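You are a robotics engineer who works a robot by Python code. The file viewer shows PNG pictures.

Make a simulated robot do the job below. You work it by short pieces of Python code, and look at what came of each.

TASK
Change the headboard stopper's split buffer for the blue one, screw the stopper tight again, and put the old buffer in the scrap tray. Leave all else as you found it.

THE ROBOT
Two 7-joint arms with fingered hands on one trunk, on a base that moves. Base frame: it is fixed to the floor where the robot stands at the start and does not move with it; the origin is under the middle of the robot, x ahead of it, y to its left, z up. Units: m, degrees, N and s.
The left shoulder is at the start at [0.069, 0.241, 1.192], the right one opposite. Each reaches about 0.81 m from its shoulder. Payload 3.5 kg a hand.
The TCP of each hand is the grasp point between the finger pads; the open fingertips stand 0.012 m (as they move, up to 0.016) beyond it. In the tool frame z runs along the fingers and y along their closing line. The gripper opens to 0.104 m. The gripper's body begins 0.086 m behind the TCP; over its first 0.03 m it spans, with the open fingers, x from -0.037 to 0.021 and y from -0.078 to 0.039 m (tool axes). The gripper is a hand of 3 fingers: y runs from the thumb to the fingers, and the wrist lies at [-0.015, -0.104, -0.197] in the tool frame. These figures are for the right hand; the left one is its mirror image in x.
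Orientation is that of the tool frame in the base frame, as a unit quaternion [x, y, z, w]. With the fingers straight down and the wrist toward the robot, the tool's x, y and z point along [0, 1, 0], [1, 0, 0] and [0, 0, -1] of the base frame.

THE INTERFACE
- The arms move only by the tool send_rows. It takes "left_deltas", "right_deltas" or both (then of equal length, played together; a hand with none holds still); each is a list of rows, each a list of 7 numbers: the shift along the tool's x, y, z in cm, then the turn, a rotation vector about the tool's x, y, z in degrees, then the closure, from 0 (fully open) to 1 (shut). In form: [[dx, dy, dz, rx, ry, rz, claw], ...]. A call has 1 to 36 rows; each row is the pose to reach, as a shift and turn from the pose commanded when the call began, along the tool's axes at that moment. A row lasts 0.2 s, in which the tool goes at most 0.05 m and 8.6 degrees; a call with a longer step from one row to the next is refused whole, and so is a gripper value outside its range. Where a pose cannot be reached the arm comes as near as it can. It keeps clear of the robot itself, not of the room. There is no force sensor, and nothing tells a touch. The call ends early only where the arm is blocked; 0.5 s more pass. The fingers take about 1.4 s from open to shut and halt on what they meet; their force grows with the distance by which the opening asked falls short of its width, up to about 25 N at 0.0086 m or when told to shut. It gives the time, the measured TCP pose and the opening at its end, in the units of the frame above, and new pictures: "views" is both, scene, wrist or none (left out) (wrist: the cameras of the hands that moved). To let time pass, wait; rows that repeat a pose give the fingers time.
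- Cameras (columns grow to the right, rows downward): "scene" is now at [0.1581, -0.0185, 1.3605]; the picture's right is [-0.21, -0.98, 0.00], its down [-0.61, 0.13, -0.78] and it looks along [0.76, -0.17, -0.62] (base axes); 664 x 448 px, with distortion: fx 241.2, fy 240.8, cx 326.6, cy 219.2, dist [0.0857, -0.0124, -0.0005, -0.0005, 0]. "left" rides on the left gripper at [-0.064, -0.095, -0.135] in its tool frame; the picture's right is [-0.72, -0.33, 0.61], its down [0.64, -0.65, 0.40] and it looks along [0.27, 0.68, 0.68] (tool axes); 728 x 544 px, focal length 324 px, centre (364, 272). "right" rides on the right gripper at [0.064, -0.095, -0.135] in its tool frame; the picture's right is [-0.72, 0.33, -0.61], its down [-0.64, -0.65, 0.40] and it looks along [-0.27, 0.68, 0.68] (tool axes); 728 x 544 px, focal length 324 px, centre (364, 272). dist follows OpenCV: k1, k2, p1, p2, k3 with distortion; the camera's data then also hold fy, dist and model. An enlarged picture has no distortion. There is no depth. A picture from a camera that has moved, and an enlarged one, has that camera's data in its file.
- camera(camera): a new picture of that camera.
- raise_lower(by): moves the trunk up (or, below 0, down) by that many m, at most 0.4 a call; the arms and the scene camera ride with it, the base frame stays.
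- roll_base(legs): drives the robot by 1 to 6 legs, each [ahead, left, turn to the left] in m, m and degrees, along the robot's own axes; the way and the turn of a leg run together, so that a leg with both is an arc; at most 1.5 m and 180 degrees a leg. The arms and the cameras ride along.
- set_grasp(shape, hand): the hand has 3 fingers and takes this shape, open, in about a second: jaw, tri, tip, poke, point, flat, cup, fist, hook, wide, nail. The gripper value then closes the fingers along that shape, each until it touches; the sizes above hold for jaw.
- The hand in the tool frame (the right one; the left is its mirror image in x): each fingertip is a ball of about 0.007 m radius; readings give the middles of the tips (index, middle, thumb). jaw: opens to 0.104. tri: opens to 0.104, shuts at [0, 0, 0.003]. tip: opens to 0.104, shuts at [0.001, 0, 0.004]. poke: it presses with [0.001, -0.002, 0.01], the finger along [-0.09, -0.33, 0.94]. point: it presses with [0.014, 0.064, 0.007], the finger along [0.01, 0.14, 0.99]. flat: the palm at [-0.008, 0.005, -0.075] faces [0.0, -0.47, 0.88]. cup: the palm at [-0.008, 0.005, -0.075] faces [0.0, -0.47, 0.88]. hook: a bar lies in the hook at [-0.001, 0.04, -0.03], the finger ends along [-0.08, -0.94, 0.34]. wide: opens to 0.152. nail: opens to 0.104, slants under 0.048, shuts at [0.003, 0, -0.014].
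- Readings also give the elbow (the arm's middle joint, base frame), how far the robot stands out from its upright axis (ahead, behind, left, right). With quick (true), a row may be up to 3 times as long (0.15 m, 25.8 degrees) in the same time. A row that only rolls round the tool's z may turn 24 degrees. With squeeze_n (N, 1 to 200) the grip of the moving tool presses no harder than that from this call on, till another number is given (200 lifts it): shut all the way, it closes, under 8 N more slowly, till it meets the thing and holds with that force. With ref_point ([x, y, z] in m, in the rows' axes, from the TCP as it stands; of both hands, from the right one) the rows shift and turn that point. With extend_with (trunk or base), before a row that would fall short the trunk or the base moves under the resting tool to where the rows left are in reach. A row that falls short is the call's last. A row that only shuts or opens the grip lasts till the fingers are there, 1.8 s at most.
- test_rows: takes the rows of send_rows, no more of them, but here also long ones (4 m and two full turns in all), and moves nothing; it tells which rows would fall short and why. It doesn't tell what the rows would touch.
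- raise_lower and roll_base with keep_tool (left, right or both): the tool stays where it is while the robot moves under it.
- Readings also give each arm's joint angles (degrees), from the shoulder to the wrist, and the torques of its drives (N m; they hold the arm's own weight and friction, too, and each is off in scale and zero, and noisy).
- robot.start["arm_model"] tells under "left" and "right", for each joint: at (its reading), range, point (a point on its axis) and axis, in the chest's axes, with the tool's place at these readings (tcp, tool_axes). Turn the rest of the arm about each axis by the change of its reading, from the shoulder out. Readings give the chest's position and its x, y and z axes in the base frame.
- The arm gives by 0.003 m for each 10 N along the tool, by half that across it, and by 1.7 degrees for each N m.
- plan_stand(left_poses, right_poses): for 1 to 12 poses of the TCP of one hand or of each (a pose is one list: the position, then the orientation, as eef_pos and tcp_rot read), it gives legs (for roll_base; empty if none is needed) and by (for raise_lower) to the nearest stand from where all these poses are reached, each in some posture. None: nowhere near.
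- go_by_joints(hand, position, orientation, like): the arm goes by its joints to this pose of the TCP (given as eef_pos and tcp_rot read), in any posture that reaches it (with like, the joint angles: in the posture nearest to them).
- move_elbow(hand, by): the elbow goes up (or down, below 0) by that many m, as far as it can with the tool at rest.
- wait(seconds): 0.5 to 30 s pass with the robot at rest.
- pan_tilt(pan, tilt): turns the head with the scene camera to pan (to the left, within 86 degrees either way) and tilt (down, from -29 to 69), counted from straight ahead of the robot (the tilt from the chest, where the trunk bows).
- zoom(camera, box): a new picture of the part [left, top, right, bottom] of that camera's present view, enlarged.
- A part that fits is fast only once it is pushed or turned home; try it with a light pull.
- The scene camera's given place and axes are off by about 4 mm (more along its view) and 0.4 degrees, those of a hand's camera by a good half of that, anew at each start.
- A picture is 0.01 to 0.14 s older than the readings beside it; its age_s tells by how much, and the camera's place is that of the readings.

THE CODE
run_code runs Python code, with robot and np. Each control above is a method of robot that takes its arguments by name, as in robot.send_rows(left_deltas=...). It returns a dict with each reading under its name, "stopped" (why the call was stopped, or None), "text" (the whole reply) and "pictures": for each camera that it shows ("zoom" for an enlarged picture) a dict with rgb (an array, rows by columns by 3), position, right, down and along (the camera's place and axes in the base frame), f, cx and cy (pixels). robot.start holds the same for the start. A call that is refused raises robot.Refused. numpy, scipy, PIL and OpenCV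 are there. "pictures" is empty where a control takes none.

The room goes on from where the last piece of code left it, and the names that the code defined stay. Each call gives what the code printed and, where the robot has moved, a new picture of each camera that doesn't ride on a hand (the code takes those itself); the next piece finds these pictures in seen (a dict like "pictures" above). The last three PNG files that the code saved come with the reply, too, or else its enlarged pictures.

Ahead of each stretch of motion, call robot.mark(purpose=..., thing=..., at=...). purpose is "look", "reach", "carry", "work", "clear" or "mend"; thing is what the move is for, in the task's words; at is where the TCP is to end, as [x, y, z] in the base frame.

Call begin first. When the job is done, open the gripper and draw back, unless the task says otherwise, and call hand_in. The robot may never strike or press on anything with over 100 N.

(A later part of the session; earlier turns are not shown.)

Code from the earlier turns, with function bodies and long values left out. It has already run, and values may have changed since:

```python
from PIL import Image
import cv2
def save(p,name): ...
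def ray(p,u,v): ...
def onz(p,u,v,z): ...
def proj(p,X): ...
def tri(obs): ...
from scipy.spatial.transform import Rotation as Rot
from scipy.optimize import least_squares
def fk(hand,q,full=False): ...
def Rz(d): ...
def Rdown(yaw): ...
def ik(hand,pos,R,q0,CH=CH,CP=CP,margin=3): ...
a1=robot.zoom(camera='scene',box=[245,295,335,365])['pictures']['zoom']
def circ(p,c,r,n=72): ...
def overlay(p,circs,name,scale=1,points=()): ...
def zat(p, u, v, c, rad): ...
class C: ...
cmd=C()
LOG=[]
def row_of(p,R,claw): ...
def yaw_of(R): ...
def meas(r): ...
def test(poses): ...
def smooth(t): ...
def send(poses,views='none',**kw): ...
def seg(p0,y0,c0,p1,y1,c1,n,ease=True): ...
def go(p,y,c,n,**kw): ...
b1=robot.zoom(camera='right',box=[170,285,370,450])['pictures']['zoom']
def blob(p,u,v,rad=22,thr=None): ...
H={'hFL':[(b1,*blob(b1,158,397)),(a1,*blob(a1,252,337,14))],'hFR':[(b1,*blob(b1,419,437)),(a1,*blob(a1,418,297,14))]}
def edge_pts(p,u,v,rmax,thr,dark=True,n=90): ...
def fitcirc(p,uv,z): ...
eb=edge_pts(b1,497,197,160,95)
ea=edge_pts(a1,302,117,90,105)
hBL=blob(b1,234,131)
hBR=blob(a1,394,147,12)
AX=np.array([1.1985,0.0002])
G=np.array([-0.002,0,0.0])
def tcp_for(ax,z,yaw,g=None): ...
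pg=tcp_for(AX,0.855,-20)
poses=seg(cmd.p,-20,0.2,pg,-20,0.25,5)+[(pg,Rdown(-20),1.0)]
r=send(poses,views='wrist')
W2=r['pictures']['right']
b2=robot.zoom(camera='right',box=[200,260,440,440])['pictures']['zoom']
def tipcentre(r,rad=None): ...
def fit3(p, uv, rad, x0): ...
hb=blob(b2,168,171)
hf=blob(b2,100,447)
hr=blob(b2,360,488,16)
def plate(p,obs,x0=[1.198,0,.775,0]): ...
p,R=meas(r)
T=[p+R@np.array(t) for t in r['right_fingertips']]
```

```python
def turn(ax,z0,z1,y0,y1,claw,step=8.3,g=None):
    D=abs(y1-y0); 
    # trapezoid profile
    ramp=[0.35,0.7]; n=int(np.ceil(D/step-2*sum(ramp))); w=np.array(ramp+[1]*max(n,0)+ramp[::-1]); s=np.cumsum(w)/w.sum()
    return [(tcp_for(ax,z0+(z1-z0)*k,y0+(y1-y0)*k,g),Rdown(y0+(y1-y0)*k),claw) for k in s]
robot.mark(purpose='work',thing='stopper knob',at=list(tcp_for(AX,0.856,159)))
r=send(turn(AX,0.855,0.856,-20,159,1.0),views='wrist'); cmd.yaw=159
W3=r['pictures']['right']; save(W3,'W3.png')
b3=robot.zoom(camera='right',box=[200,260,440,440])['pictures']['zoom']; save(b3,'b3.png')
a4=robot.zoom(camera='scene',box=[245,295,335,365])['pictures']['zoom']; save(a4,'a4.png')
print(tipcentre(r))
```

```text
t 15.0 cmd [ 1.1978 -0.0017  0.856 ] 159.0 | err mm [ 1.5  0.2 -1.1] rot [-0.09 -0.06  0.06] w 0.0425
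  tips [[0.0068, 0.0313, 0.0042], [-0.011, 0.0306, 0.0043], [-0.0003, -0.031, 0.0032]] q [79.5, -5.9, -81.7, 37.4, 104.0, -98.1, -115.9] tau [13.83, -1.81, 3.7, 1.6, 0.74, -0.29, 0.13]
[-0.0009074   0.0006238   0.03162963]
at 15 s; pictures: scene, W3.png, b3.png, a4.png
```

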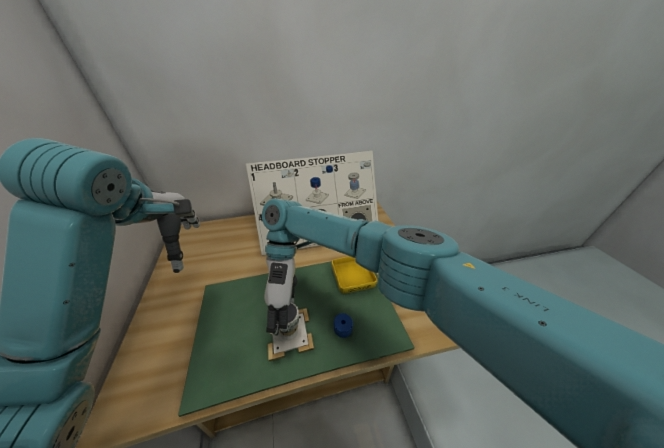

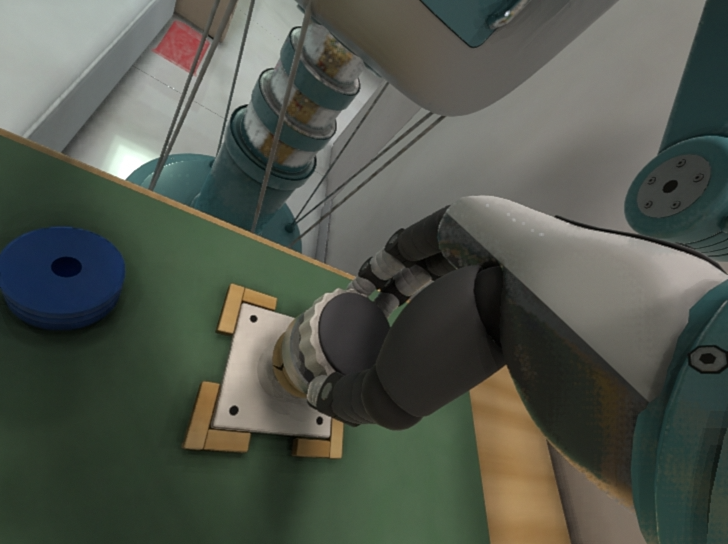

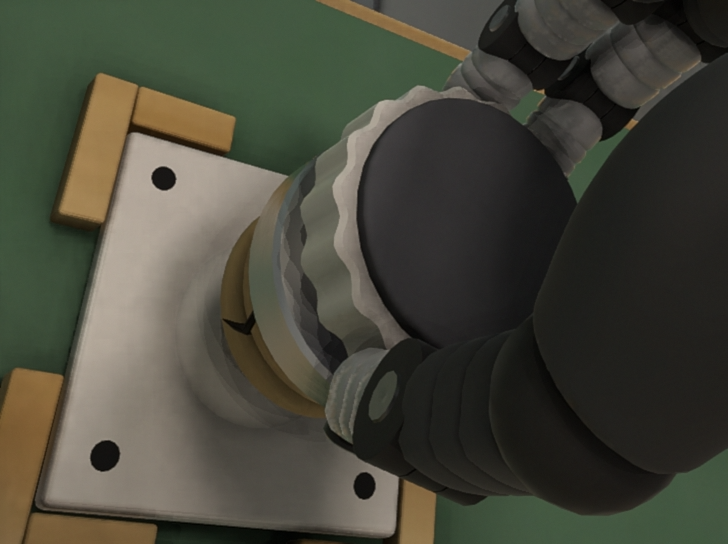

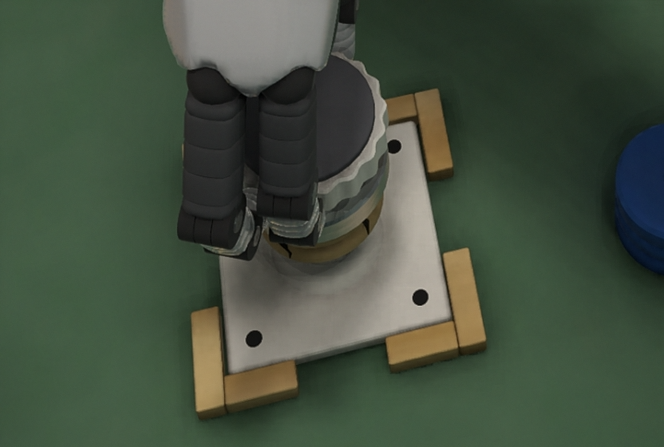

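```python
def plate_auto(p,guess,rad=20):
    return plate(p,{k:blob(p,*uv,rad) for k,uv in guess.items()})
print(plate_auto(b3,{'FR':(164,178),'BR':(105,455),'BL':(365,485)}))
print(plate_auto(a4,{'FL':(254,339),'FR':(420,297)},13))
def prof(D,step):
    ramp=[0.35,0.7]; n=int(np.ceil(abs(D)/step-2*sum(ramp))); w=np.array(ramp+[1]*max(n,0)+ramp[::-1]); return np.cumsum(w)/w.sum()
def rolls(items,views='none',g=None,**kw):
    # items: (yaw, dz_up, claw) about the gripped axis g
    g=G if g is None else g
    rows=[[0,0,-100*dz,0,0,-(y-cmd.yaw),c] for y,dz,c in items]
    r=robot.send_rows(right_deltas=rows,ref_point=[float(g[0]),float(g[1]),0.0],views=views,**kw)
    if r['stopped'] or 'short' in r['text']: print('!!',r['text'])
    y,dz,c=items[-1]; ax=cmd.p+cmd.R@np.array([g[0],g[1],0])
    cmd.p=tcp_for(ax,cmd.p[2]+dz,y,g); cmd.R=Rdown(y); cmd.yaw=y; cmd.claw=c
    p,R=meas(r); LOG.append((cmd.p.copy(),cmd.R.copy(),r))
    print('t',r['time'],'cmd',cmd.p.round(4),round(cmd.yaw,1),'| err mm',((p-cmd.p)*1000).round(1),'rot',Rot.from_matrix(R@cmd.R.T).as_rotvec(degrees=True).round(2),'w',r['right_grip_width'])
    print('  tips',r['right_fingertips'],'q',r['right_joint angles'],'tau',r['right_joint torques'])
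    return r
robot.mark(purpose='reach',thing='stopper knob',at=list(tcp_for(AX,0.856,-20)))
items=[(159,0,0.25)]+[(159-179*s,0,0.25) for s in prof(179,14)]
try:
    r=rolls(items,views='wrist')
    W4=r['pictures']['right']; b4=robot.zoom(camera='right',box=[200,260,440,440])['pictures']['zoom']; save(b4,'b4.png')
except robot.Refused as e: print(e)
```

```text
(array([ 1.2006e+00, -1.5000e-03,  7.7710e-01,  2.1989e+00]), np.float64(0.78))
(array([ 1.1981, -0.0044,  0.7732,  1.7646]), np.float64(0.0))
t 19.8 cmd [1.1992 0.0021 0.856 ] -20.0 | err mm [ 1.2 -0.2  0.7] rot [-0.13  0.19 -0.11] w 0.079
  tips [[0.0059, 0.046, 0.0042], [-0.0114, 0.0461, 0.0051], [-0.0004, -0.0474, 0.0029]] q [60.9, 4.6, -77.5, 96.5, 16.2, -107.5, 94.5] tau [11.28, -3.06, 4.09, 2.66, -0.51, 0.05, 0.01]
at 20 s; pictures: scene, b4.png
```

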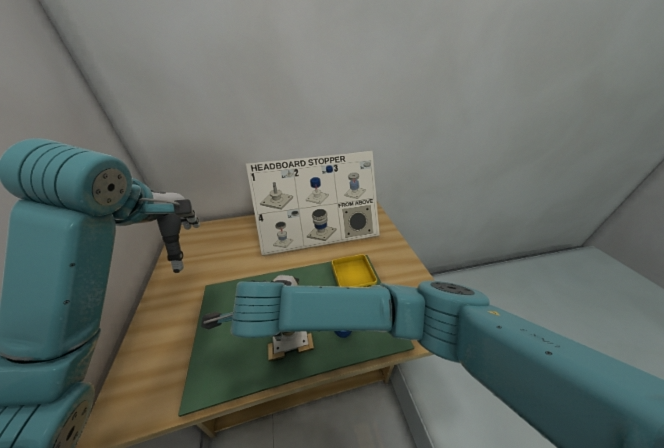

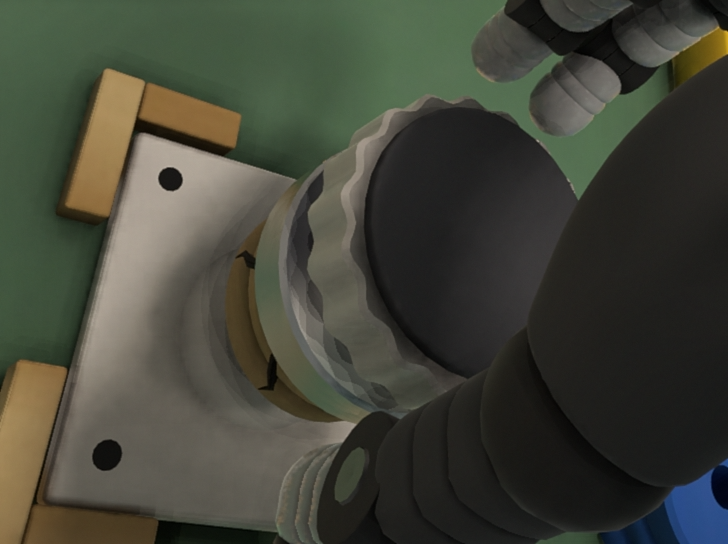

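```python
robot.mark(purpose='work',thing='stopper knob',at=list(tcp_for(AX,0.857,159)))
items=[(-20,0,1.0)]+[(-20+179*s,0.001*s,1.0) for s in prof(179,10)]
r=rolls(items,views='wrist')
W5=r['pictures']['right']; b5=robot.zoom(camera='right',box=[200,260,440,440])['pictures']['zoom']; save(b5,'b5.png')
a5=robot.zoom(camera='scene',box=[245,295,335,365])['pictures']['zoom']; save(a5,'a5.png')
print(tipcentre(r))
```

```text
t 25.5 cmd [ 1.1978 -0.0017  0.857 ] 159.0 | err mm [0.3 0.8 0.3] rot [0.03 0.16 0.06] w 0.0429
  tips [[0.0075, 0.0294, 0.0039], [-0.0115, 0.0299, 0.0039], [-0.0002, -0.032, 0.0034]] q [80.7, -6.1, -84.6, 36.7, 107.2, -97.6, -116.4] tau [14.29, -2.27, 3.58, 1.17, 0.54, -0.02, -0.08]
[-0.00279321 -0.00049198  0.03161456]
at 25 s; pictures: scene, b5.png, a5.png
```

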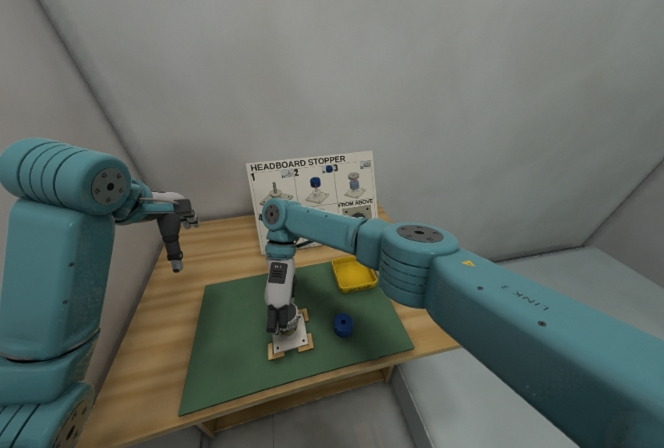

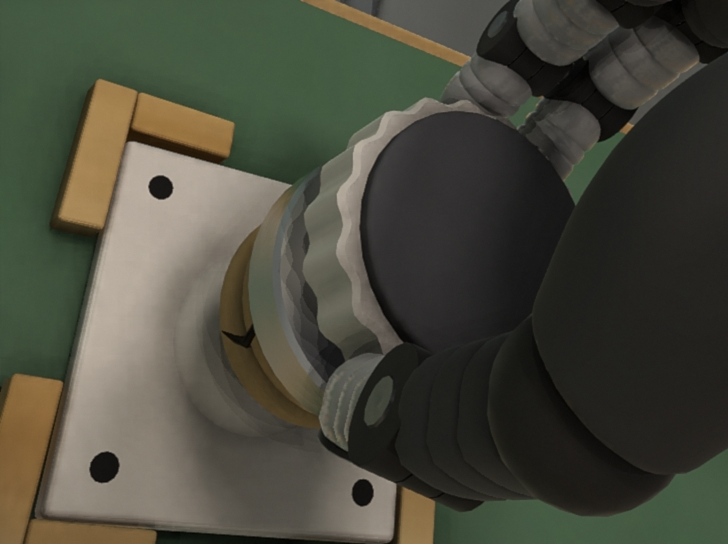

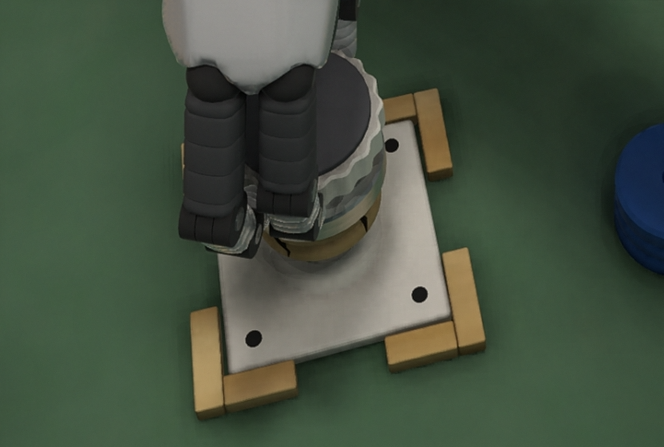

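```python
print(plate_auto(b5,{'FR':(161,187),'BR':(104,467),'BL':(362,492)}))
robot.mark(purpose='work',thing='stopper knob',at=list(cmd.p+[0,0,0.003]))
r=go(cmd.p+[0,0,0.003],159,1.0,2,views='wrist')
b6=robot.zoom(camera='right',box=[200,260,440,440])['pictures']['zoom']; save(b6,'b6.png')
a6=robot.zoom(camera='scene',box=[245,295,335,365])['pictures']['zoom']; save(a6,'a6.png')
```

```text
(array([1.2018e+00, 4.0000e-04, 7.7640e-01, 2.7175e+00]), np.float64(0.02))
t 26.1 cmd [ 1.1978 -0.0017  0.86  ] 159.0 | err mm [ 1.5  0.2 -1.6] rot [-0.06  0.09 -0.03] w 0.0428
  tips [[0.0075, 0.0294, 0.0039], [-0.0115, 0.0299, 0.0039], [-0.0002, -0.032, 0.0034]] q [80.9, -5.8, -84.4, 37.5, 107.2, -97.6, -115.8] tau [14.84, -1.3, 3.96, 1.39, 0.72, -0.46, 0.05]
at 26 s; pictures: scene, b6.png, a6.png
```

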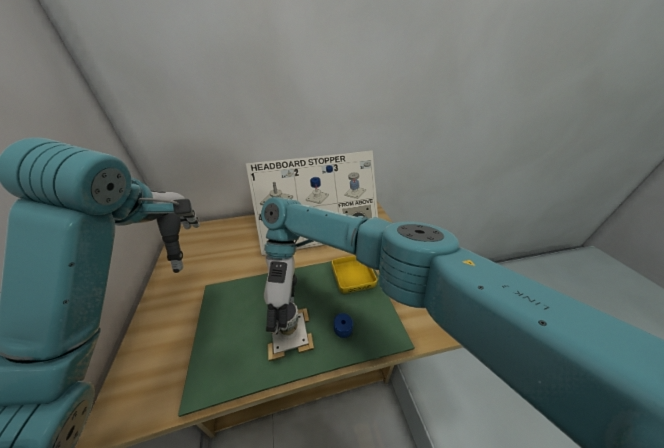

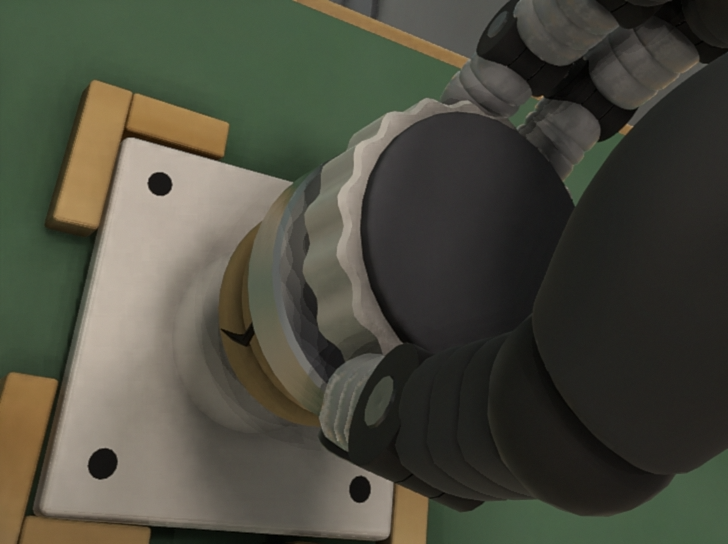

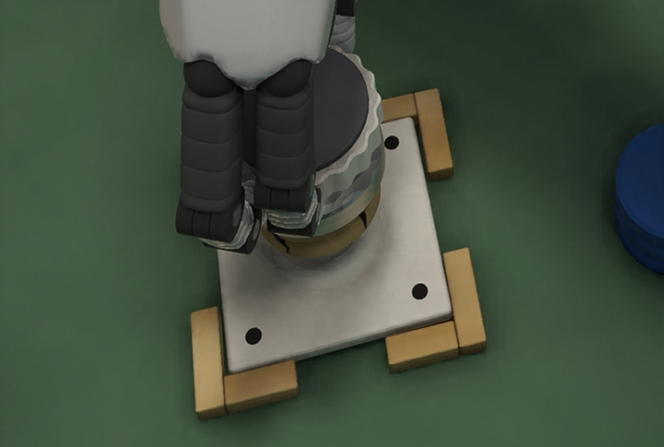

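```python
robot.mark(purpose='reach',thing='stopper knob',at=list(tcp_for(AX,0.8565,-20)))
items=[(159,-0.002,1.0),(159,-0.0035,1.0),(159,-0.0035,0.25)]+[(159-179*s,-0.0035,0.25) for s in prof(179,15)]
r=rolls(items,views='wrist')
b7=robot.zoom(camera='right',box=[200,260,440,440])['pictures']['zoom']; save(b7,'b7.png')
def knob_height(p,holes,padc,thr=75):
    hs={k:blob(p,*uv,20) for k,uv in holes.items()}
    off={'BL':(.03,.03),'FL':(-.03,.03),'FR':(-.03,-.03),'BR':(.03,-.03)}
    def f(x): return np.concatenate([proj(p,np.array([x[0],x[1],.776])+Rz(x[2])@np.array([*off[k],0]))-np.array(uv) for k,uv in hs.items()])
    s=least_squares(f,[1.198,0,1.5],x_scale=[.001,.001,1]); ax=s.x[:2]
    e=edge_pts(p,*padc,170,thr); ang=np.degrees(np.arctan2(e[:,1]-padc[1],e[:,0]-padc[0]))%360
    e=e[(ang>115)&(ang<290)]
    x,res=fit3(p,e,0.0243,[*ax,.86])
    def g(z): return (np.linalg.norm(np.array([onz(p,u,v,z[0])[:2] for u,v in e])-ax,axis=1)-0.0243)*1000
    z=least_squares(g,[.86],loss='cauchy',f_scale=.3).x
    return ax.round(4),s.x[2].round(2),x.round(4),round(res,2),z.round(4)
print(knob_height(b1,{'BL':(234,131),'FL':(158,397)},(497,197)))
print(knob_height(b2,{'BL':(168,171),'FL':(100,447)},(465,220)))
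print(knob_height(b4,{'BL':(170,179),'FL':(107,455)},(465,230)))
```

```text
t 31.0 cmd [1.1992 0.0021 0.8565] -20.0 | err mm [ 1.9  0.5 -0.2] rot [ 0.25  0.04 -0.04] w 0.0796
  tips [[0.0057, 0.0458, 0.0039], [-0.0114, 0.0456, 0.0032], [0.0004, -0.047, 0.0031]] q [63.8, 5.3, -80.5, 96.9, 19.6, -106.5, 97.7] tau [10.99, -2.46, 4.48, 2.82, -0.51, 0.04, 0.01]
(array([1.1972e+00, 8.0000e-04]), np.float64(1.4), array([1.1921, 0.0046, 0.8698]), np.float64(0.11), array([0.8595]))
(array([1.1981, 0.0023]), np.float64(1.41), array([1.1822, 0.0173, 0.8868]), np.float64(0.16), array([0.8582]))
(array([ 1.1966e+00, -5.0000e-04]), np.float64(1.82), array([1.185 , 0.0117, 0.8811]), np.float64(0.4), array([0.8568]))
at 31 s; pictures: scene, b7.png
```

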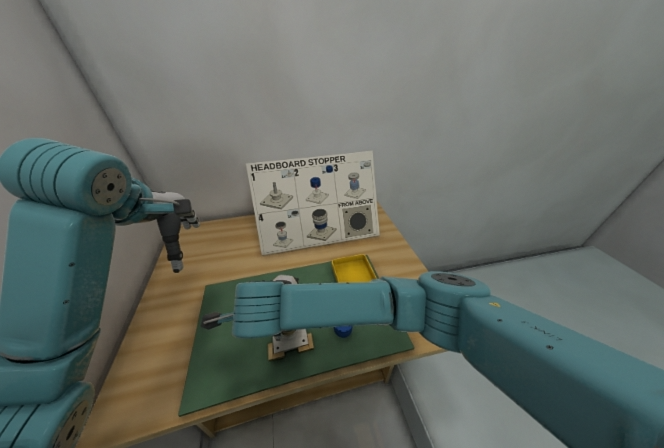

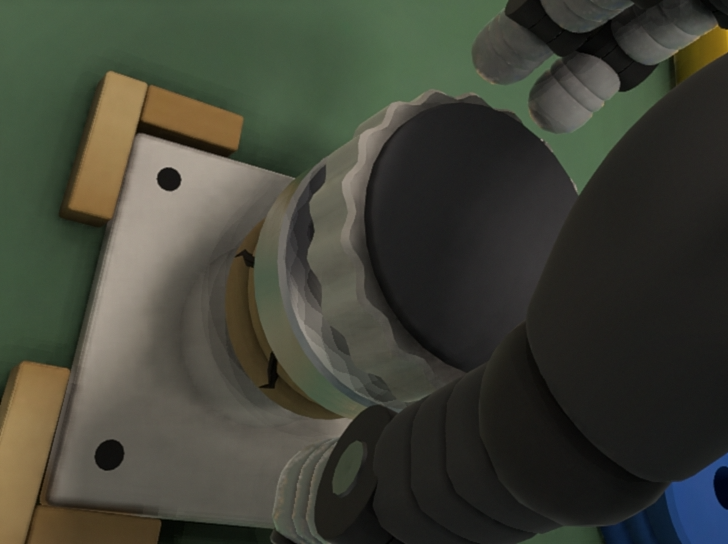

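```python
robot.mark(purpose='work',thing='stopper knob',at=list(tcp_for(AX,0.860,159)))
items=[(-20,0,1.0)]+[(-20+179*s,0.0007*s,1.0) for s in prof(179,11)]+[(159,0.002,1.0),(159,0.0035,1.0)]
r=rolls(items,views='wrist')
b8=robot.zoom(camera='right',box=[200,260,440,440])['pictures']['zoom']; save(b8,'b8.png')
a8=robot.zoom(camera='scene',box=[245,295,335,365])['pictures']['zoom']; save(a8,'a8.png')
print(tipcentre(r))
```

```text
t 36.9 cmd [ 1.1978 -0.0017  0.86  ] 159 | err mm [ 0.6 -1.  -1.6] rot [-0.09 -0.06  0.22] w 0.0431
  tips [[0.006, 0.0297, 0.0041], [-0.0119, 0.0311, 0.0049], [-0.0003, -0.031, 0.0032]] q [80.9, -5.5, -85.1, 38.0, 107.7, -97.0, -115.8] tau [14.78, -1.41, 4.07, 1.68, 0.75, -0.46, 0.09]
[-0.00531223  0.00019715  0.03159723]
at 37 s; pictures: scene, b8.png, a8.png
```

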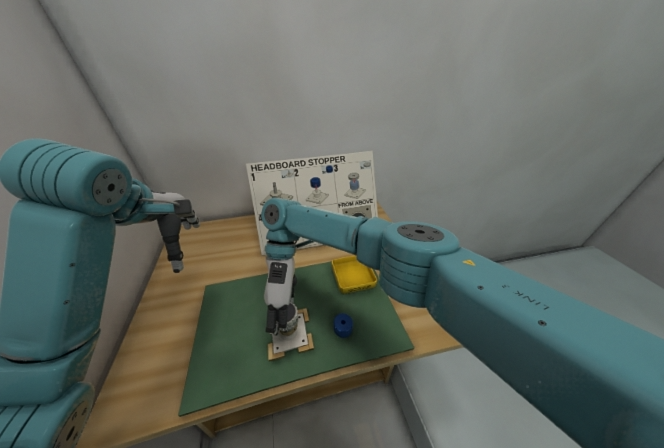

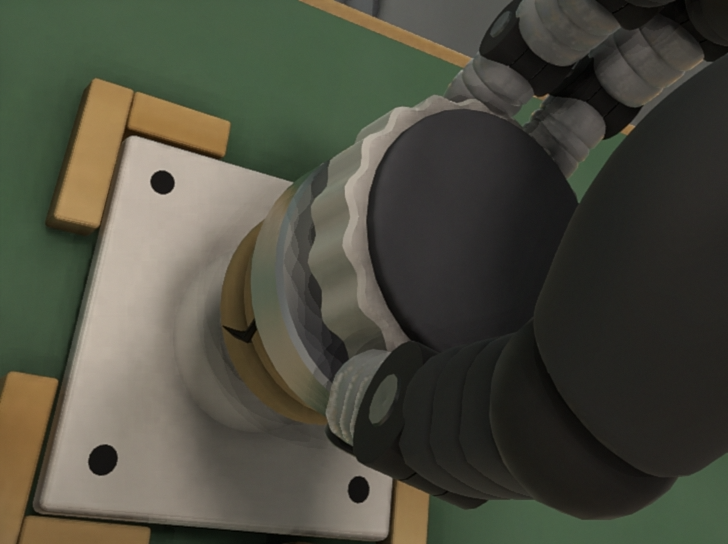

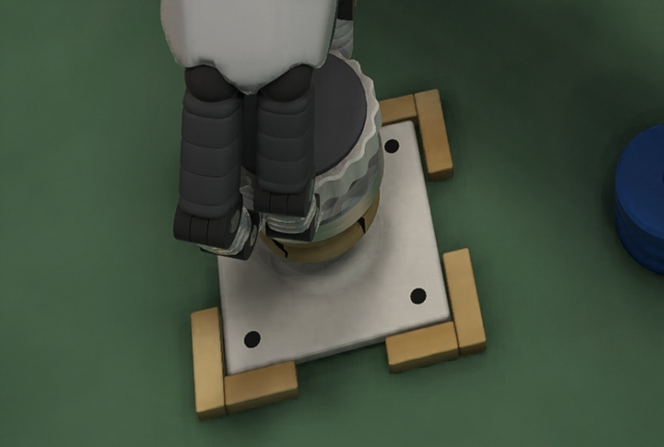

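```python
robot.mark(purpose='reach',thing='stopper knob',at=list(tcp_for(AX,0.8578,-20)))
items=[(159,-0.0022,1.0),(159,-0.0022,0.25)]+[(159-179*s,-0.0022,0.25) for s in prof(179,15)]
r=rolls(items,views='wrist')
b9=robot.zoom(camera='right',box=[200,260,440,440])['pictures']['zoom']; save(b9,'b9.png')
robot.mark(purpose='work',thing='stopper knob',at=list(tcp_for(AX,0.862,159)))
items=[(-20,0,1.0)]+[(-20+179*s,0.0007*s,1.0) for s in prof(179,11)]+[(159,0.0025,1.0),(159,0.0042,1.0)]
r=rolls(items,views='wrist')
b10=robot.zoom(camera='right',box=[200,260,440,440])['pictures']['zoom']; save(b10,'b10.png')
a10=robot.zoom(camera='scene',box=[245,295,335,365])['pictures']['zoom']; save(a10,'a10.png')
print(tipcentre(r))
```

```text
t 41.6 cmd [1.1992 0.0021 0.8578] -20.0 | err mm [0.6 0.  0. ] rot [ 0.03  0.16 -0.11] w 0.0766
  tips [[0.0073, 0.0467, 0.0043], [-0.0112, 0.0451, 0.0046], [-0.0003, -0.0473, 0.0025]] q [66.4, 5.6, -83.0, 96.8, 22.7, -105.7, 100.1] tau [11.46, -2.59, 4.48, 2.5, -0.53, -0.12, -0.01]
t 47.6 cmd [ 1.1978 -0.0017  0.862 ] 159 | err mm [ 1.9  1.6 -1.3] rot [ 0.12  0.22 -0.19] w 0.0432
  tips [[0.0073, 0.0297, 0.0049], [-0.0114, 0.0325, 0.0039], [-0.0028, -0.0311, 0.0026]] q [81.9, -5.7, -87.5, 37.4, 110.6, -96.3, -116.0] tau [14.99, -1.94, 4.07, 0.84, 0.73, -0.55, 0.13]
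[-0.00659158  0.00076875  0.03209351]
at 48 s; pictures: scene, b9.png, b10.png, a10.png
```

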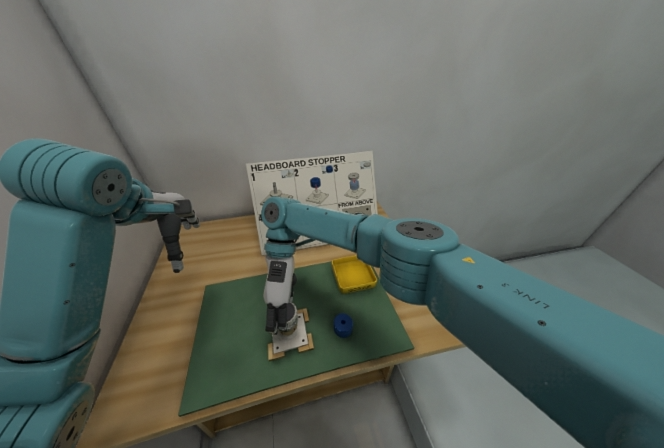

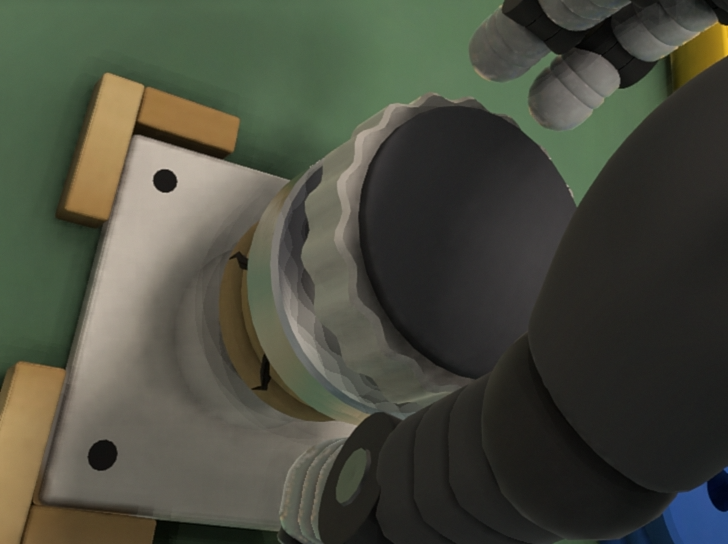

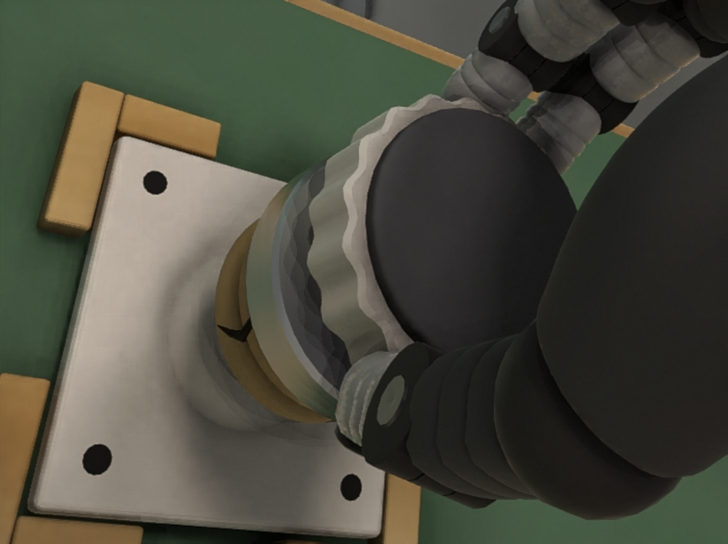

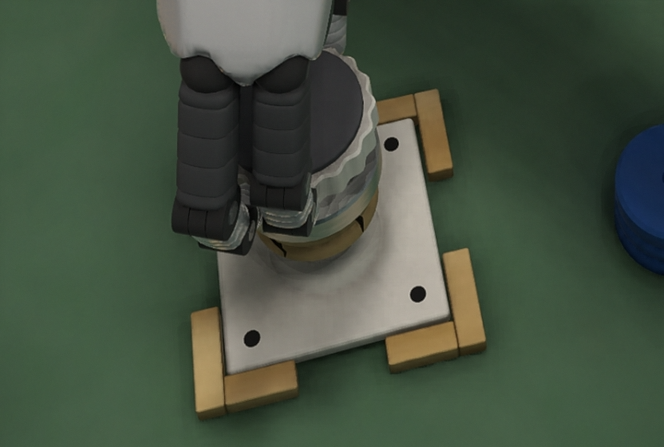

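```python
robot.mark(purpose='work',thing='stopper knob',at=list(cmd.p+[0,0,0.003]))
r=go(cmd.p+[0,0,0.003],159,1.0,2,views='wrist')
b11=robot.zoom(camera='right',box=[200,260,440,440])['pictures']['zoom']; save(b11,'b11.png')
a11=robot.zoom(camera='scene',box=[245,295,335,365])['pictures']['zoom']; save(a11,'a11.png')
```

```text
t 48.3 cmd [ 1.1978 -0.0017  0.865 ] 159.0 | err mm [ 2.4  0.6 -0.6] rot [-0.04  0.25 -0.19] w 0.0432
  tips [[0.0073, 0.0297, 0.0049], [-0.0114, 0.0325, 0.0039], [-0.0003, -0.0308, 0.0032]] q [82.2, -5.6, -87.3, 37.6, 110.7, -96.6, -115.8] tau [14.61, -1.04, 4.09, 1.02, 0.73, -0.45, 0.09]
at 48 s; pictures: scene, b11.png, a11.png
```

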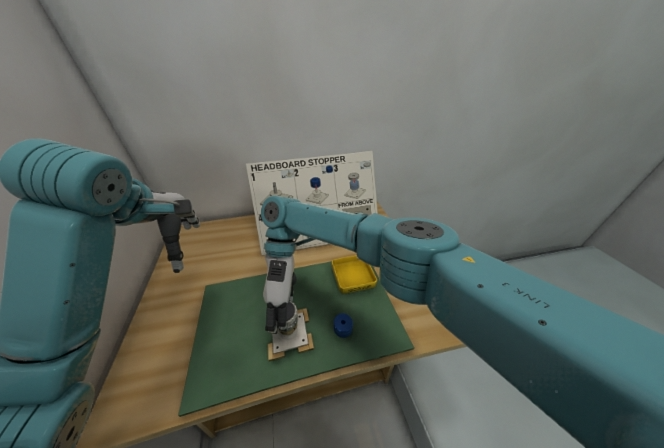

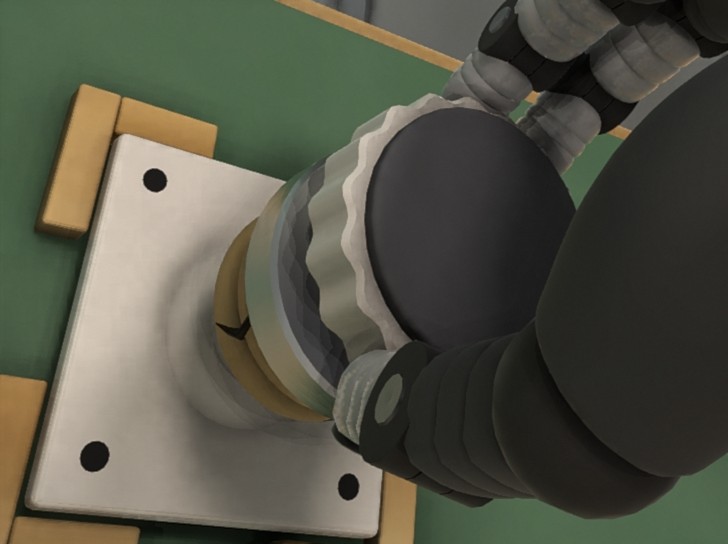

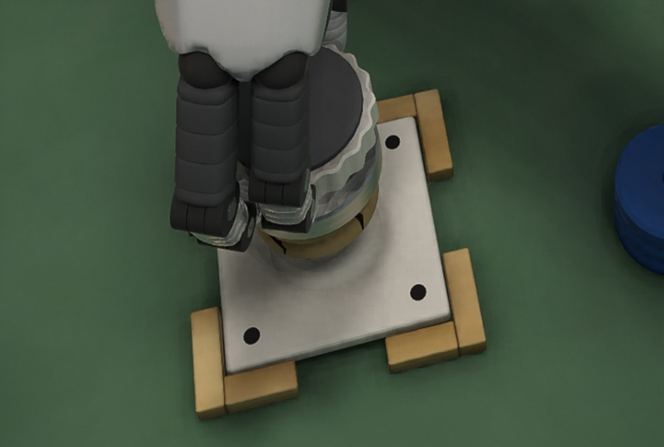

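```python
def crop(p,box,s=2): 
    x0,y0,x1,y1=box; return cv2.resize(np.asarray(p['rgb']).astype(np.uint8)[y0:y1,x0:x1],None,fx=s,fy=s,interpolation=cv2.INTER_CUBIC)
box=(205,230,405,300)
Image.fromarray(np.vstack([crop(p,box,3) for p in (b3,b5,b8,b11)])).save('c1.png')
Image.fromarray(np.vstack([crop(p,box,3) for p in (b2,b4,b7,b9)])).save('c2.png')
```

```text
at 48 s; pictures: c1.png, c2.png
```

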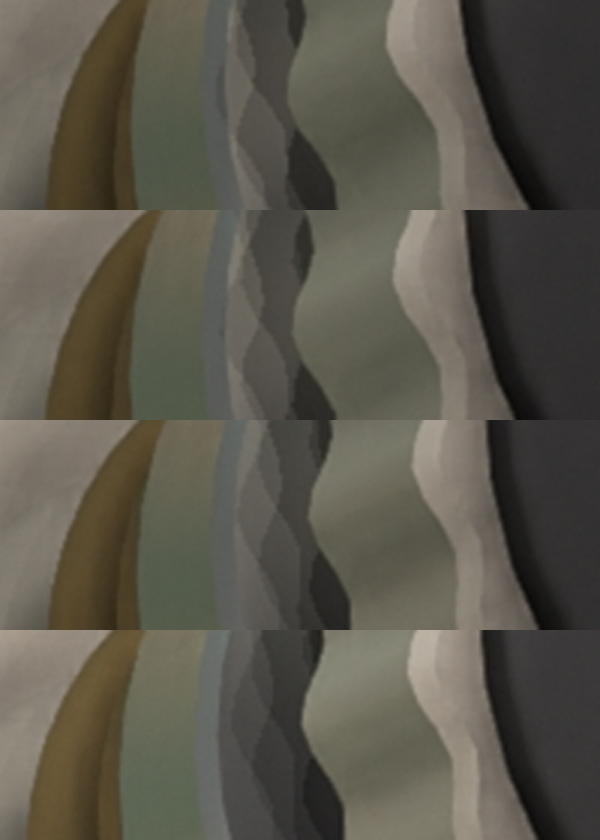

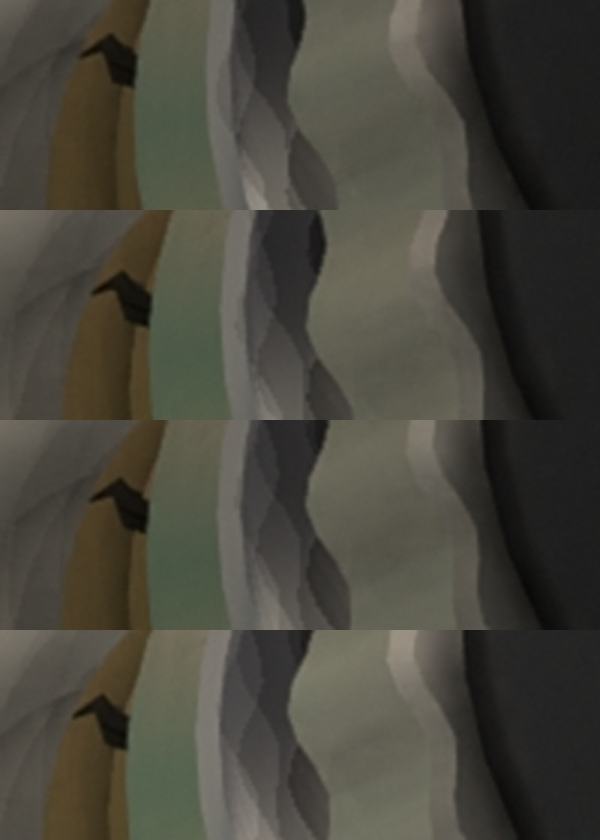

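```python
robot.mark(purpose='reach',thing='stopper knob',at=list(tcp_for(AX,0.8585,-20)))
items=[(159,-0.003,1.0),(159,-0.0055,1.0),(159,-0.0055,0.25)]+[(159-179*s,-0.0055-0.001*s,0.25) for s in prof(179,15)]
r=rolls(items,views='wrist')
b12=robot.zoom(camera='right',box=[200,260,440,440])['pictures']['zoom']; save(b12,'b12.png')
robot.mark(purpose='work',thing='stopper knob',at=list(tcp_for(AX,0.864,159)))
items=[(-20,0,1.0)]+[(-20+179*s,0.0017*s,1.0) for s in prof(179,11)]+[(159,0.0037,1.0),(159,0.0055,1.0)]
r=rolls(items,views='wrist')
b13=robot.zoom(camera='right',box=[200,260,440,440])['pictures']['zoom']; save(b13,'b13.png')
a13=robot.zoom(camera='scene',box=[245,295,335,365])['pictures']['zoom']; save(a13,'a13.png')
print(tipcentre(r))
```

```text
t 53.3 cmd [1.1992 0.0021 0.8585] -20.0 | err mm [ 1.5  0.1 -0.8] rot [ 0.16 -0.03 -0.2 ] w 0.0789
  tips [[0.006, 0.0459, 0.0038], [-0.011, 0.0453, 0.0045], [-0.0001, -0.047, 0.0027]] q [70.0, 5.9, -86.8, 97.1, 26.7, -104.4, 104.1] tau [11.0, -2.39, 4.37, 1.93, -0.54, 0.03, 0.0]
t 59.1 cmd [ 1.1978 -0.0017  0.864 ] 159 | err mm [ 0.9  0.4 -1.6] rot [-0.13  0.19 -0.19] w 0.0418
  tips [[0.0059, 0.0293, 0.0039], [-0.0105, 0.0301, 0.0044], [0.0009, -0.0323, 0.0031]] q [82.6, -5.5, -89.1, 37.9, 112.2, -95.9, -115.8] tau [15.07, -0.69, 3.98, 1.21, 0.68, -0.42, 0.05]
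[-0.00379347 -0.00091611  0.0317329 ]
at 59 s; pictures: scene, b12.png, b13.png, a13.png
```

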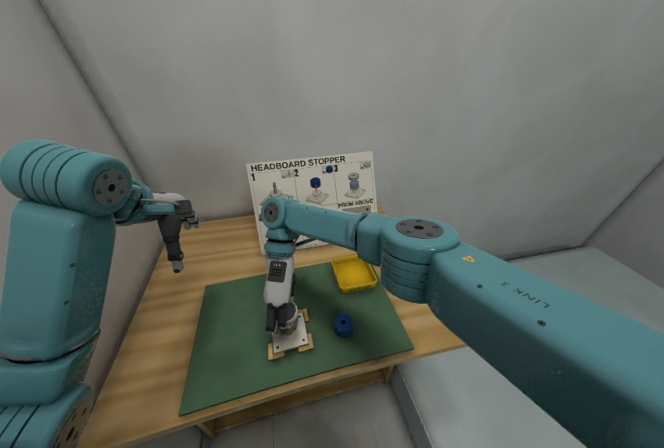

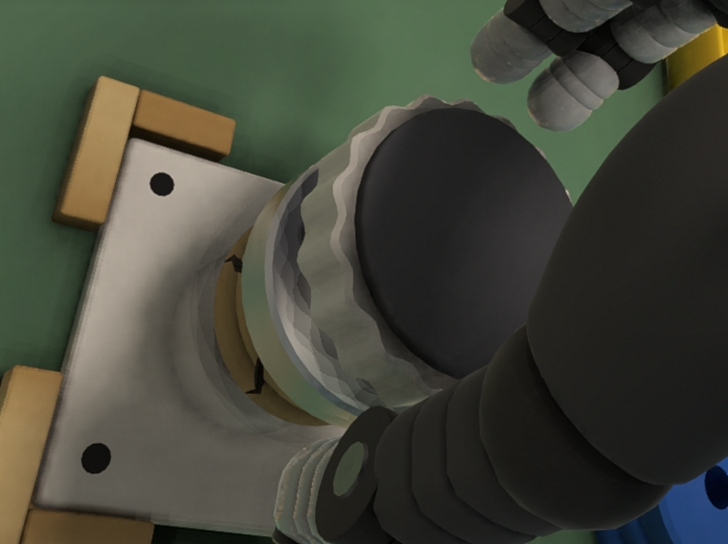

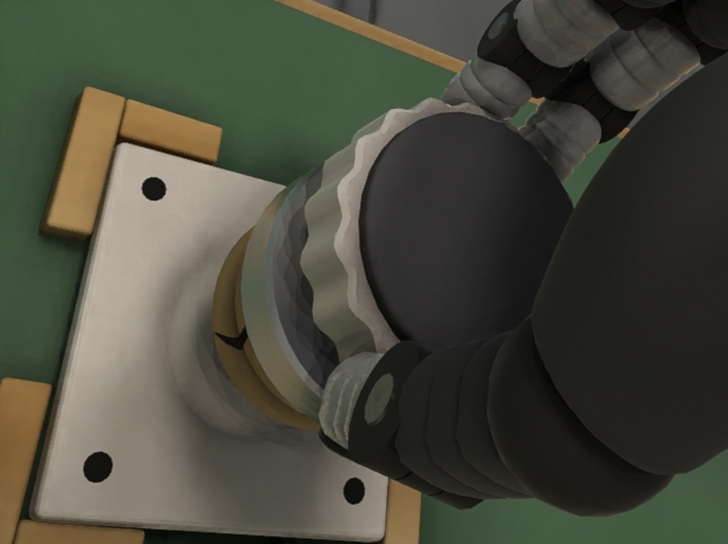

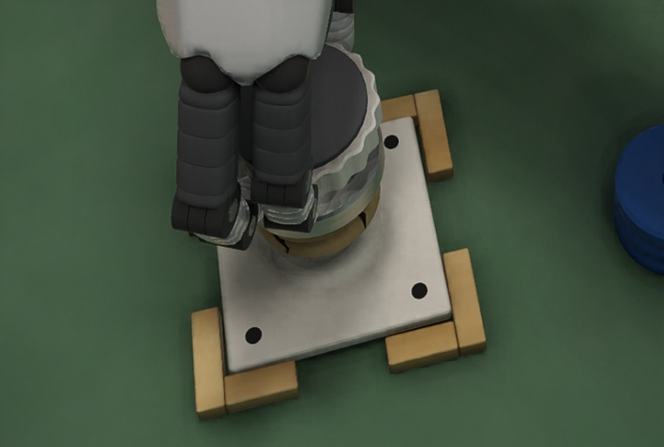

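```python
def edge_grad(p,c,rad,angs,win=10,sign=1,ch=None):
    im=np.asarray(p['rgb']).astype(np.float32); g=im.mean(2) if ch is None else ch(im)
    g=cv2.GaussianBlur(g,(0,0),0.8); out=[]; uc=proj(p,c)
    for t in np.radians(angs):
        u=proj(p,np.array(c)+rad*np.array([np.cos(t),np.sin(t),0])); d=u-uc; d/=np.linalg.norm(d)
        s=np.arange(-win,win,0.2); xy=(u[None]+s[:,None]*d[None]).astype(np.float32)
        val=cv2.remap(g,xy[None,:,0].copy(),xy[None,:,1].copy(),cv2.INTER_LINEAR)[0]; gr=sign*(val[5:]-val[:-5]); i=np.argmax(gr)
        out.append(u+(s[i]+.5)*d)
    return np.array(out)
def kh(p,holes,yawoff=0,angs=np.arange(50,150,4),z0=.859):
    hs={k:blob(p,*uv,20) for k,uv in holes.items()}
    off={'BL':(.03,.03),'FL':(-.03,.03),'FR':(-.03,-.03),'BR':(.03,-.03)}
    def f(x): return np.concatenate([proj(p,np.array([x[0],x[1],x[3]])+Rz(x[2])@np.array([*off[k],0]))-np.array(uv) for k,uv in hs.items()])
    s=least_squares(f,[1.198,0,1.5,.776],x_scale=[.001,.001,1,.001]); ax=s.x[:2]; zp=s.x[3]
    e=edge_grad(p,[*ax,zp+0.083],0.0243,angs+yawoff,win=16)
    def g(z): return (np.linalg.norm(np.array([onz(p,u,v,z[0])[:2] for u,v in e])-ax,axis=1)-0.0243)*1000
    s2=least_squares(g,[.86],loss='cauchy',f_scale=.3)
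    return s.x.round(4),((s2.x-zp)*1000).round(2),np.median(np.abs(s2.fun)).round(2)
for nm,p,h in [('0',b1,{'BL':(234,131),'FL':(158,397)}),('0',b2,{'BL':(168,171),'FL':(100,447)}),('.5',b4,{'BL':(170,179),'FL':(107,455)}),('1',b7,{'BL':(169,179),'FL':(109,455)}),('1.5',b9,{'BL':(165,181),'FL':(103,455)}),('2',b12,{'BL':(162,184),'FL':(96,458)})]:
    print(nm,kh(p,h))
for nm,p,h in [('.5',b3,{'FR':(164,178),'BR':(105,455)}),('1',b5,{'FR':(161,187),'BR':(104,467)}),('1p',b6,{'FR':(160,184),'BR':(103,464)}),('1.5p',b8,{'FR':(162,182),'BR':(103,460)}),('2p',b11,{'FR':(154,180),'BR':(95,456)}),('2.5p',b13,{'FR':(154,188),'BR':(98,466)})]:
    print(nm,kh(p,h,180))
```

```text
0 (array([1.1971e+00, 1.0000e-03, 1.4105e+00, 7.7650e-01]), array([83.28]), np.float64(0.07))
0 (array([1.1983, 0.002 , 1.4123, 0.7752]), array([80.87]), np.float64(0.77))
.5 (array([ 1.1966e+00, -5.0000e-04,  1.8184e+00,  7.7600e-01]), array([81.08]), np.float64(0.48))
1 (array([1.1976e+00, 6.0000e-04, 2.5482e+00, 7.7750e-01]), array([82.33]), np.float64(0.86))
1.5 (array([ 1.1974e+00, -8.0000e-04,  2.3288e+00,  7.7660e-01]), array([85.17]), np.float64(0.07))
2 (array([1.1964e+00, 1.0000e-03, 1.2957e+00, 7.7570e-01]), array([85.69]), np.float64(0.09))
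.5 (array([ 1.2003e+00, -1.3000e-03,  2.1634e+00,  7.7600e-01]), array([83.57]), np.float64(0.6))
1 (array([1.2018e+00, 4.0000e-04, 2.7122e+00, 7.7640e-01]), array([84.39]), np.float64(0.08))
1p (array([ 1.2011e+00, -1.4000e-03,  2.5258e+00,  7.8030e-01]), array([84.86]), np.float64(0.43))
1.5p (array([ 1.2000e+00, -1.4000e-03,  2.1425e+00,  7.7920e-01]), array([86.74]), np.float64(0.24))
2p (array([ 1.2010e+00, -1.4000e-03,  1.7893e+00,  7.8180e-01]), array([86.09]), np.float64(0.63))
2.5p (array([ 1.2025, -0.    ,  2.7058,  0.7817]), array([87.54]), np.float64(0.17))
at 59 s; pictures: none, as the robot has not moved
```

```python
def unscrew_stroke(zrest,lift=0.0035):
    # zrest: commanded height at yaw 159 with the plate resting
    d=zrest-cmd.p[2]
    robot.mark(purpose='reach',thing='stopper knob',at=list(tcp_for(AX,zrest-0.001,-20)))
    items=[(159,d,1.0),(159,d,0.25)]+[(159-179*s,d-0.001*s,0.25) for s in prof(179,16)]
    r=rolls(items,views='wrist')
    bb=robot.zoom(camera='right',box=[200,260,440,440])['pictures']['zoom']
    robot.mark(purpose='work',thing='stopper knob',at=list(tcp_for(AX,zrest+0.0006+lift,159)))
    items=[(-20,0,1.0)]+[(-20+179*s,0.0016*s+lift*max(0,(s-0.8)/0.2),1.0) for s in prof(179,12)]
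    r=rolls(items,views='wrist')
    b=robot.zoom(camera='right',box=[200,260,440,440])['pictures']['zoom']; save(b,'bb.png')
    a=robot.zoom(camera='scene',box=[245,295,335,365])['pictures']['zoom']; save(a,'aa.png')
    return r,bb,b,a
r,b14,b15,a15=unscrew_stroke(0.8600)
print(kh(b14,{'BL':(162,184),'FL':(98,458)})); print(kh(b15,{'FR':(154,188),'BR':(98,466)},180))
```

```text
t 63.8 cmd [1.1992 0.0021 0.859 ] -20.0 | err mm [1.  0.8 1.9] rot [ 0.25  0.04 -0.11] w 0.0812
  tips [[0.0066, 0.0449, 0.0042], [-0.0124, 0.0471, 0.0033], [0.0002, -0.0487, 0.0031]] q [73.8, 6.0, -90.5, 97.1, 31.0, -102.4, 107.4] tau [11.62, -2.0, 5.3, 1.56, -0.43, -0.15, 0.05]
t 69.7 cmd [ 1.1978 -0.0017  0.8641] 159.0 | err mm [1.1 0.2 0.1] rot [ 0.09  0.06 -0.19] w 0.0435
  tips [[0.006, 0.0305, 0.0042], [-0.0111, 0.0316, 0.0041], [-0.0007, -0.0314, 0.0033]] q [83.4, -5.0, -91.2, 38.9, 114.5, -94.8, -115.8] tau [14.9, -1.97, 3.98, 0.76, 0.78, -0.44, 0.04]
(array([1.1966e+00, 1.0000e-04, 2.3698e+00, 7.7810e-01]), array([84.41]), np.float64(0.93))
(array([ 1.1999e+00, -2.0000e-04,  1.8504e+00,  7.8050e-01]), array([86.59]), np.float64(0.46))
at 70 s; pictures: scene, bb.png, aa.png
```

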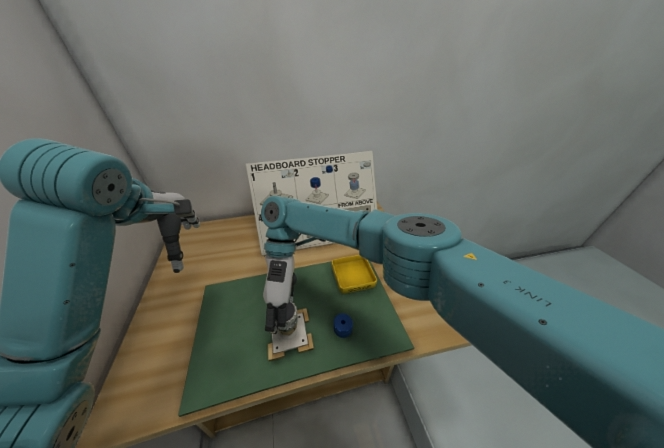

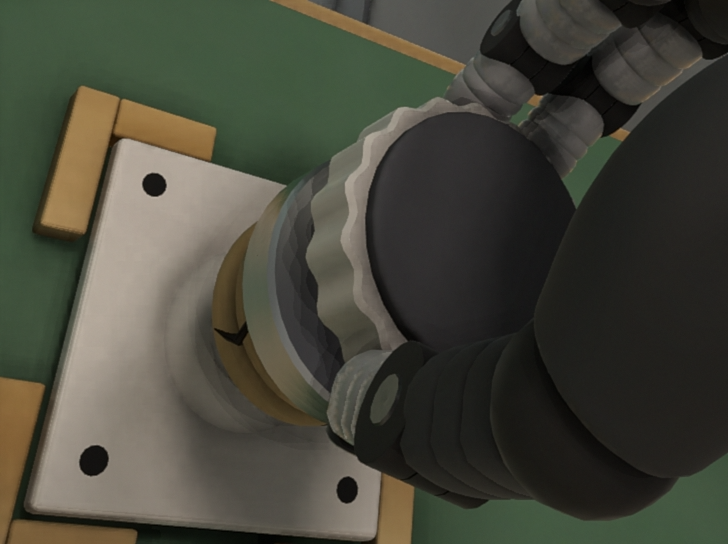

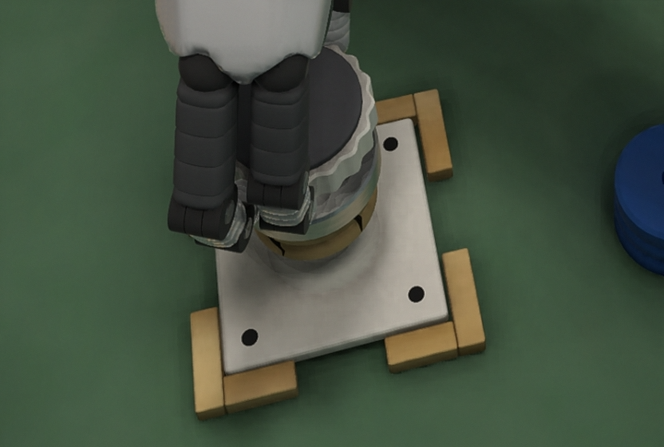

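```python
def edge_min(p,c,rad,angs,win=14):
    g=cv2.GaussianBlur(np.asarray(p['rgb']).astype(np.float32).mean(2),(0,0),0.7); out=[]; uc=proj(p,c)
    for t in np.radians(angs):
        u=proj(p,np.array(c)+rad*np.array([np.cos(t),np.sin(t),0])); d=u-uc; d/=np.linalg.norm(d)
        s=np.arange(-win,win,0.2); xy=(u[None]+s[:,None]*d[None]).astype(np.float32)
        val=cv2.remap(g,xy[None,:,0].copy(),xy[None,:,1].copy(),cv2.INTER_LINEAR)[0]
        lv=np.log(val+5); gr=lv[5:]-lv[:-5]; i0=np.argmin(val); gr[:max(i0-3,0)]=-1; gr[i0+30:]=-1; i=np.argmax(gr)
        out.append(u+(s[i]+.5)*d)
    return np.array(out)
def kh(p,holes,yawoff=0,angs=np.arange(50,150,4),h0=.085):
    hs={k:blob(p,*uv,22) for k,uv in holes.items()}
    off={'BL':(.03,.03),'FL':(-.03,.03),'FR':(-.03,-.03),'BR':(.03,-.03)}
    def f(x): return np.concatenate([proj(p,np.array([x[0],x[1],x[3]])+Rz(x[2])@np.array([*off[k],0]))-np.array(uv) for k,uv in hs.items()])
    s=least_squares(f,[1.198,0,1.5,.776],x_scale=[.001,.001,1,.001]); ax=s.x[:2]; zp=s.x[3]
    e=edge_min(p,[*ax,zp+h0],0.0243,angs+yawoff,win=18)
    def g(z): return (np.linalg.norm(np.array([onz(p,u,v,z[0])[:2] for u,v in e])-ax,axis=1)-0.0243)*1000
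    s2=least_squares(g,[.86],loss='cauchy',f_scale=.3)
    return [round(float(v),4) for v in s.x],((s2.x-zp)*1000).round(2),np.median(np.abs(s2.fun)).round(2)
for nm,p,h in [('0',b1,{'BL':(234,131),'FL':(158,397)}),('0',b2,{'BL':(168,171),'FL':(100,447)}),('.5',b4,{'BL':(170,179),'FL':(107,455)}),('1',b7,{'BL':(169,179),'FL':(109,455)}),('1.5',b9,{'BL':(165,181),'FL':(103,455)}),('2',b12,{'BL':(162,184),'FL':(96,458)}),('2.5',b14,{'BL':(162,184),'FL':(98,458)})]:
    print(nm,kh(p,h))
for nm,p,h in [('.5',b3,{'FR':(164,178),'BR':(105,455)}),('1',b5,{'FR':(161,187),'BR':(104,467)}),('1p',b6,{'FR':(160,184),'BR':(103,464)}),('1.5p',b8,{'FR':(162,182),'BR':(103,460)}),('2p',b11,{'FR':(154,180),'BR':(95,456)}),('2.5p',b13,{'FR':(154,188),'BR':(98,466)}),('3p',b15,{'FR':(154,185),'BR':(94,460)})]:
    print(nm,kh(p,h,180))
Image.fromarray(np.vstack([crop(p,box,3) for p in (b2,b7,b9,b12,b14)])).save('c2.png')
```

```text
0 ([1.1971, 0.001, 1.4087, 0.7766], array([83.47]), np.float64(0.08))
0 ([1.1983, 0.002, 1.4123, 0.7752], array([83.2]), np.float64(0.06))
.5 ([1.1966, -0.0005, 1.8183, 0.776], array([83.81]), np.float64(0.11))
1 ([1.1976, 0.0006, 2.5482, 0.7775], array([84.68]), np.float64(0.09))
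1.5 ([1.1974, -0.0008, 2.3288, 0.7766], array([85.39]), np.float64(0.06))
2 ([1.1964, 0.001, 1.2924, 0.7757], array([85.98]), np.float64(0.07))
2.5 ([1.1966, 0.0001, 2.3698, 0.7781], array([86.9]), np.float64(0.06))
.5 ([1.2003, -0.0013, 2.1683, 0.776], array([83.67]), np.float64(0.58))
1 ([1.2019, 0.0004, 2.7136, 0.7764], array([84.59]), np.float64(0.07))
1p ([1.2011, -0.0014, 2.5258, 0.7803], array([85.01]), np.float64(0.41))
1.5p ([1.2, -0.0014, 2.1447, 0.7792], array([86.85]), np.float64(0.28))
2p ([1.201, -0.0014, 1.7887, 0.7818], array([89.1]), np.float64(0.6))
2.5p ([1.2025, -0.0, 2.7051, 0.7817], array([87.91]), np.float64(0.22))
3p ([1.1999, -0.0002, 1.8281, 0.7805], array([89.9]), np.float64(0.41))
at 70 s; pictures: c2.png
```

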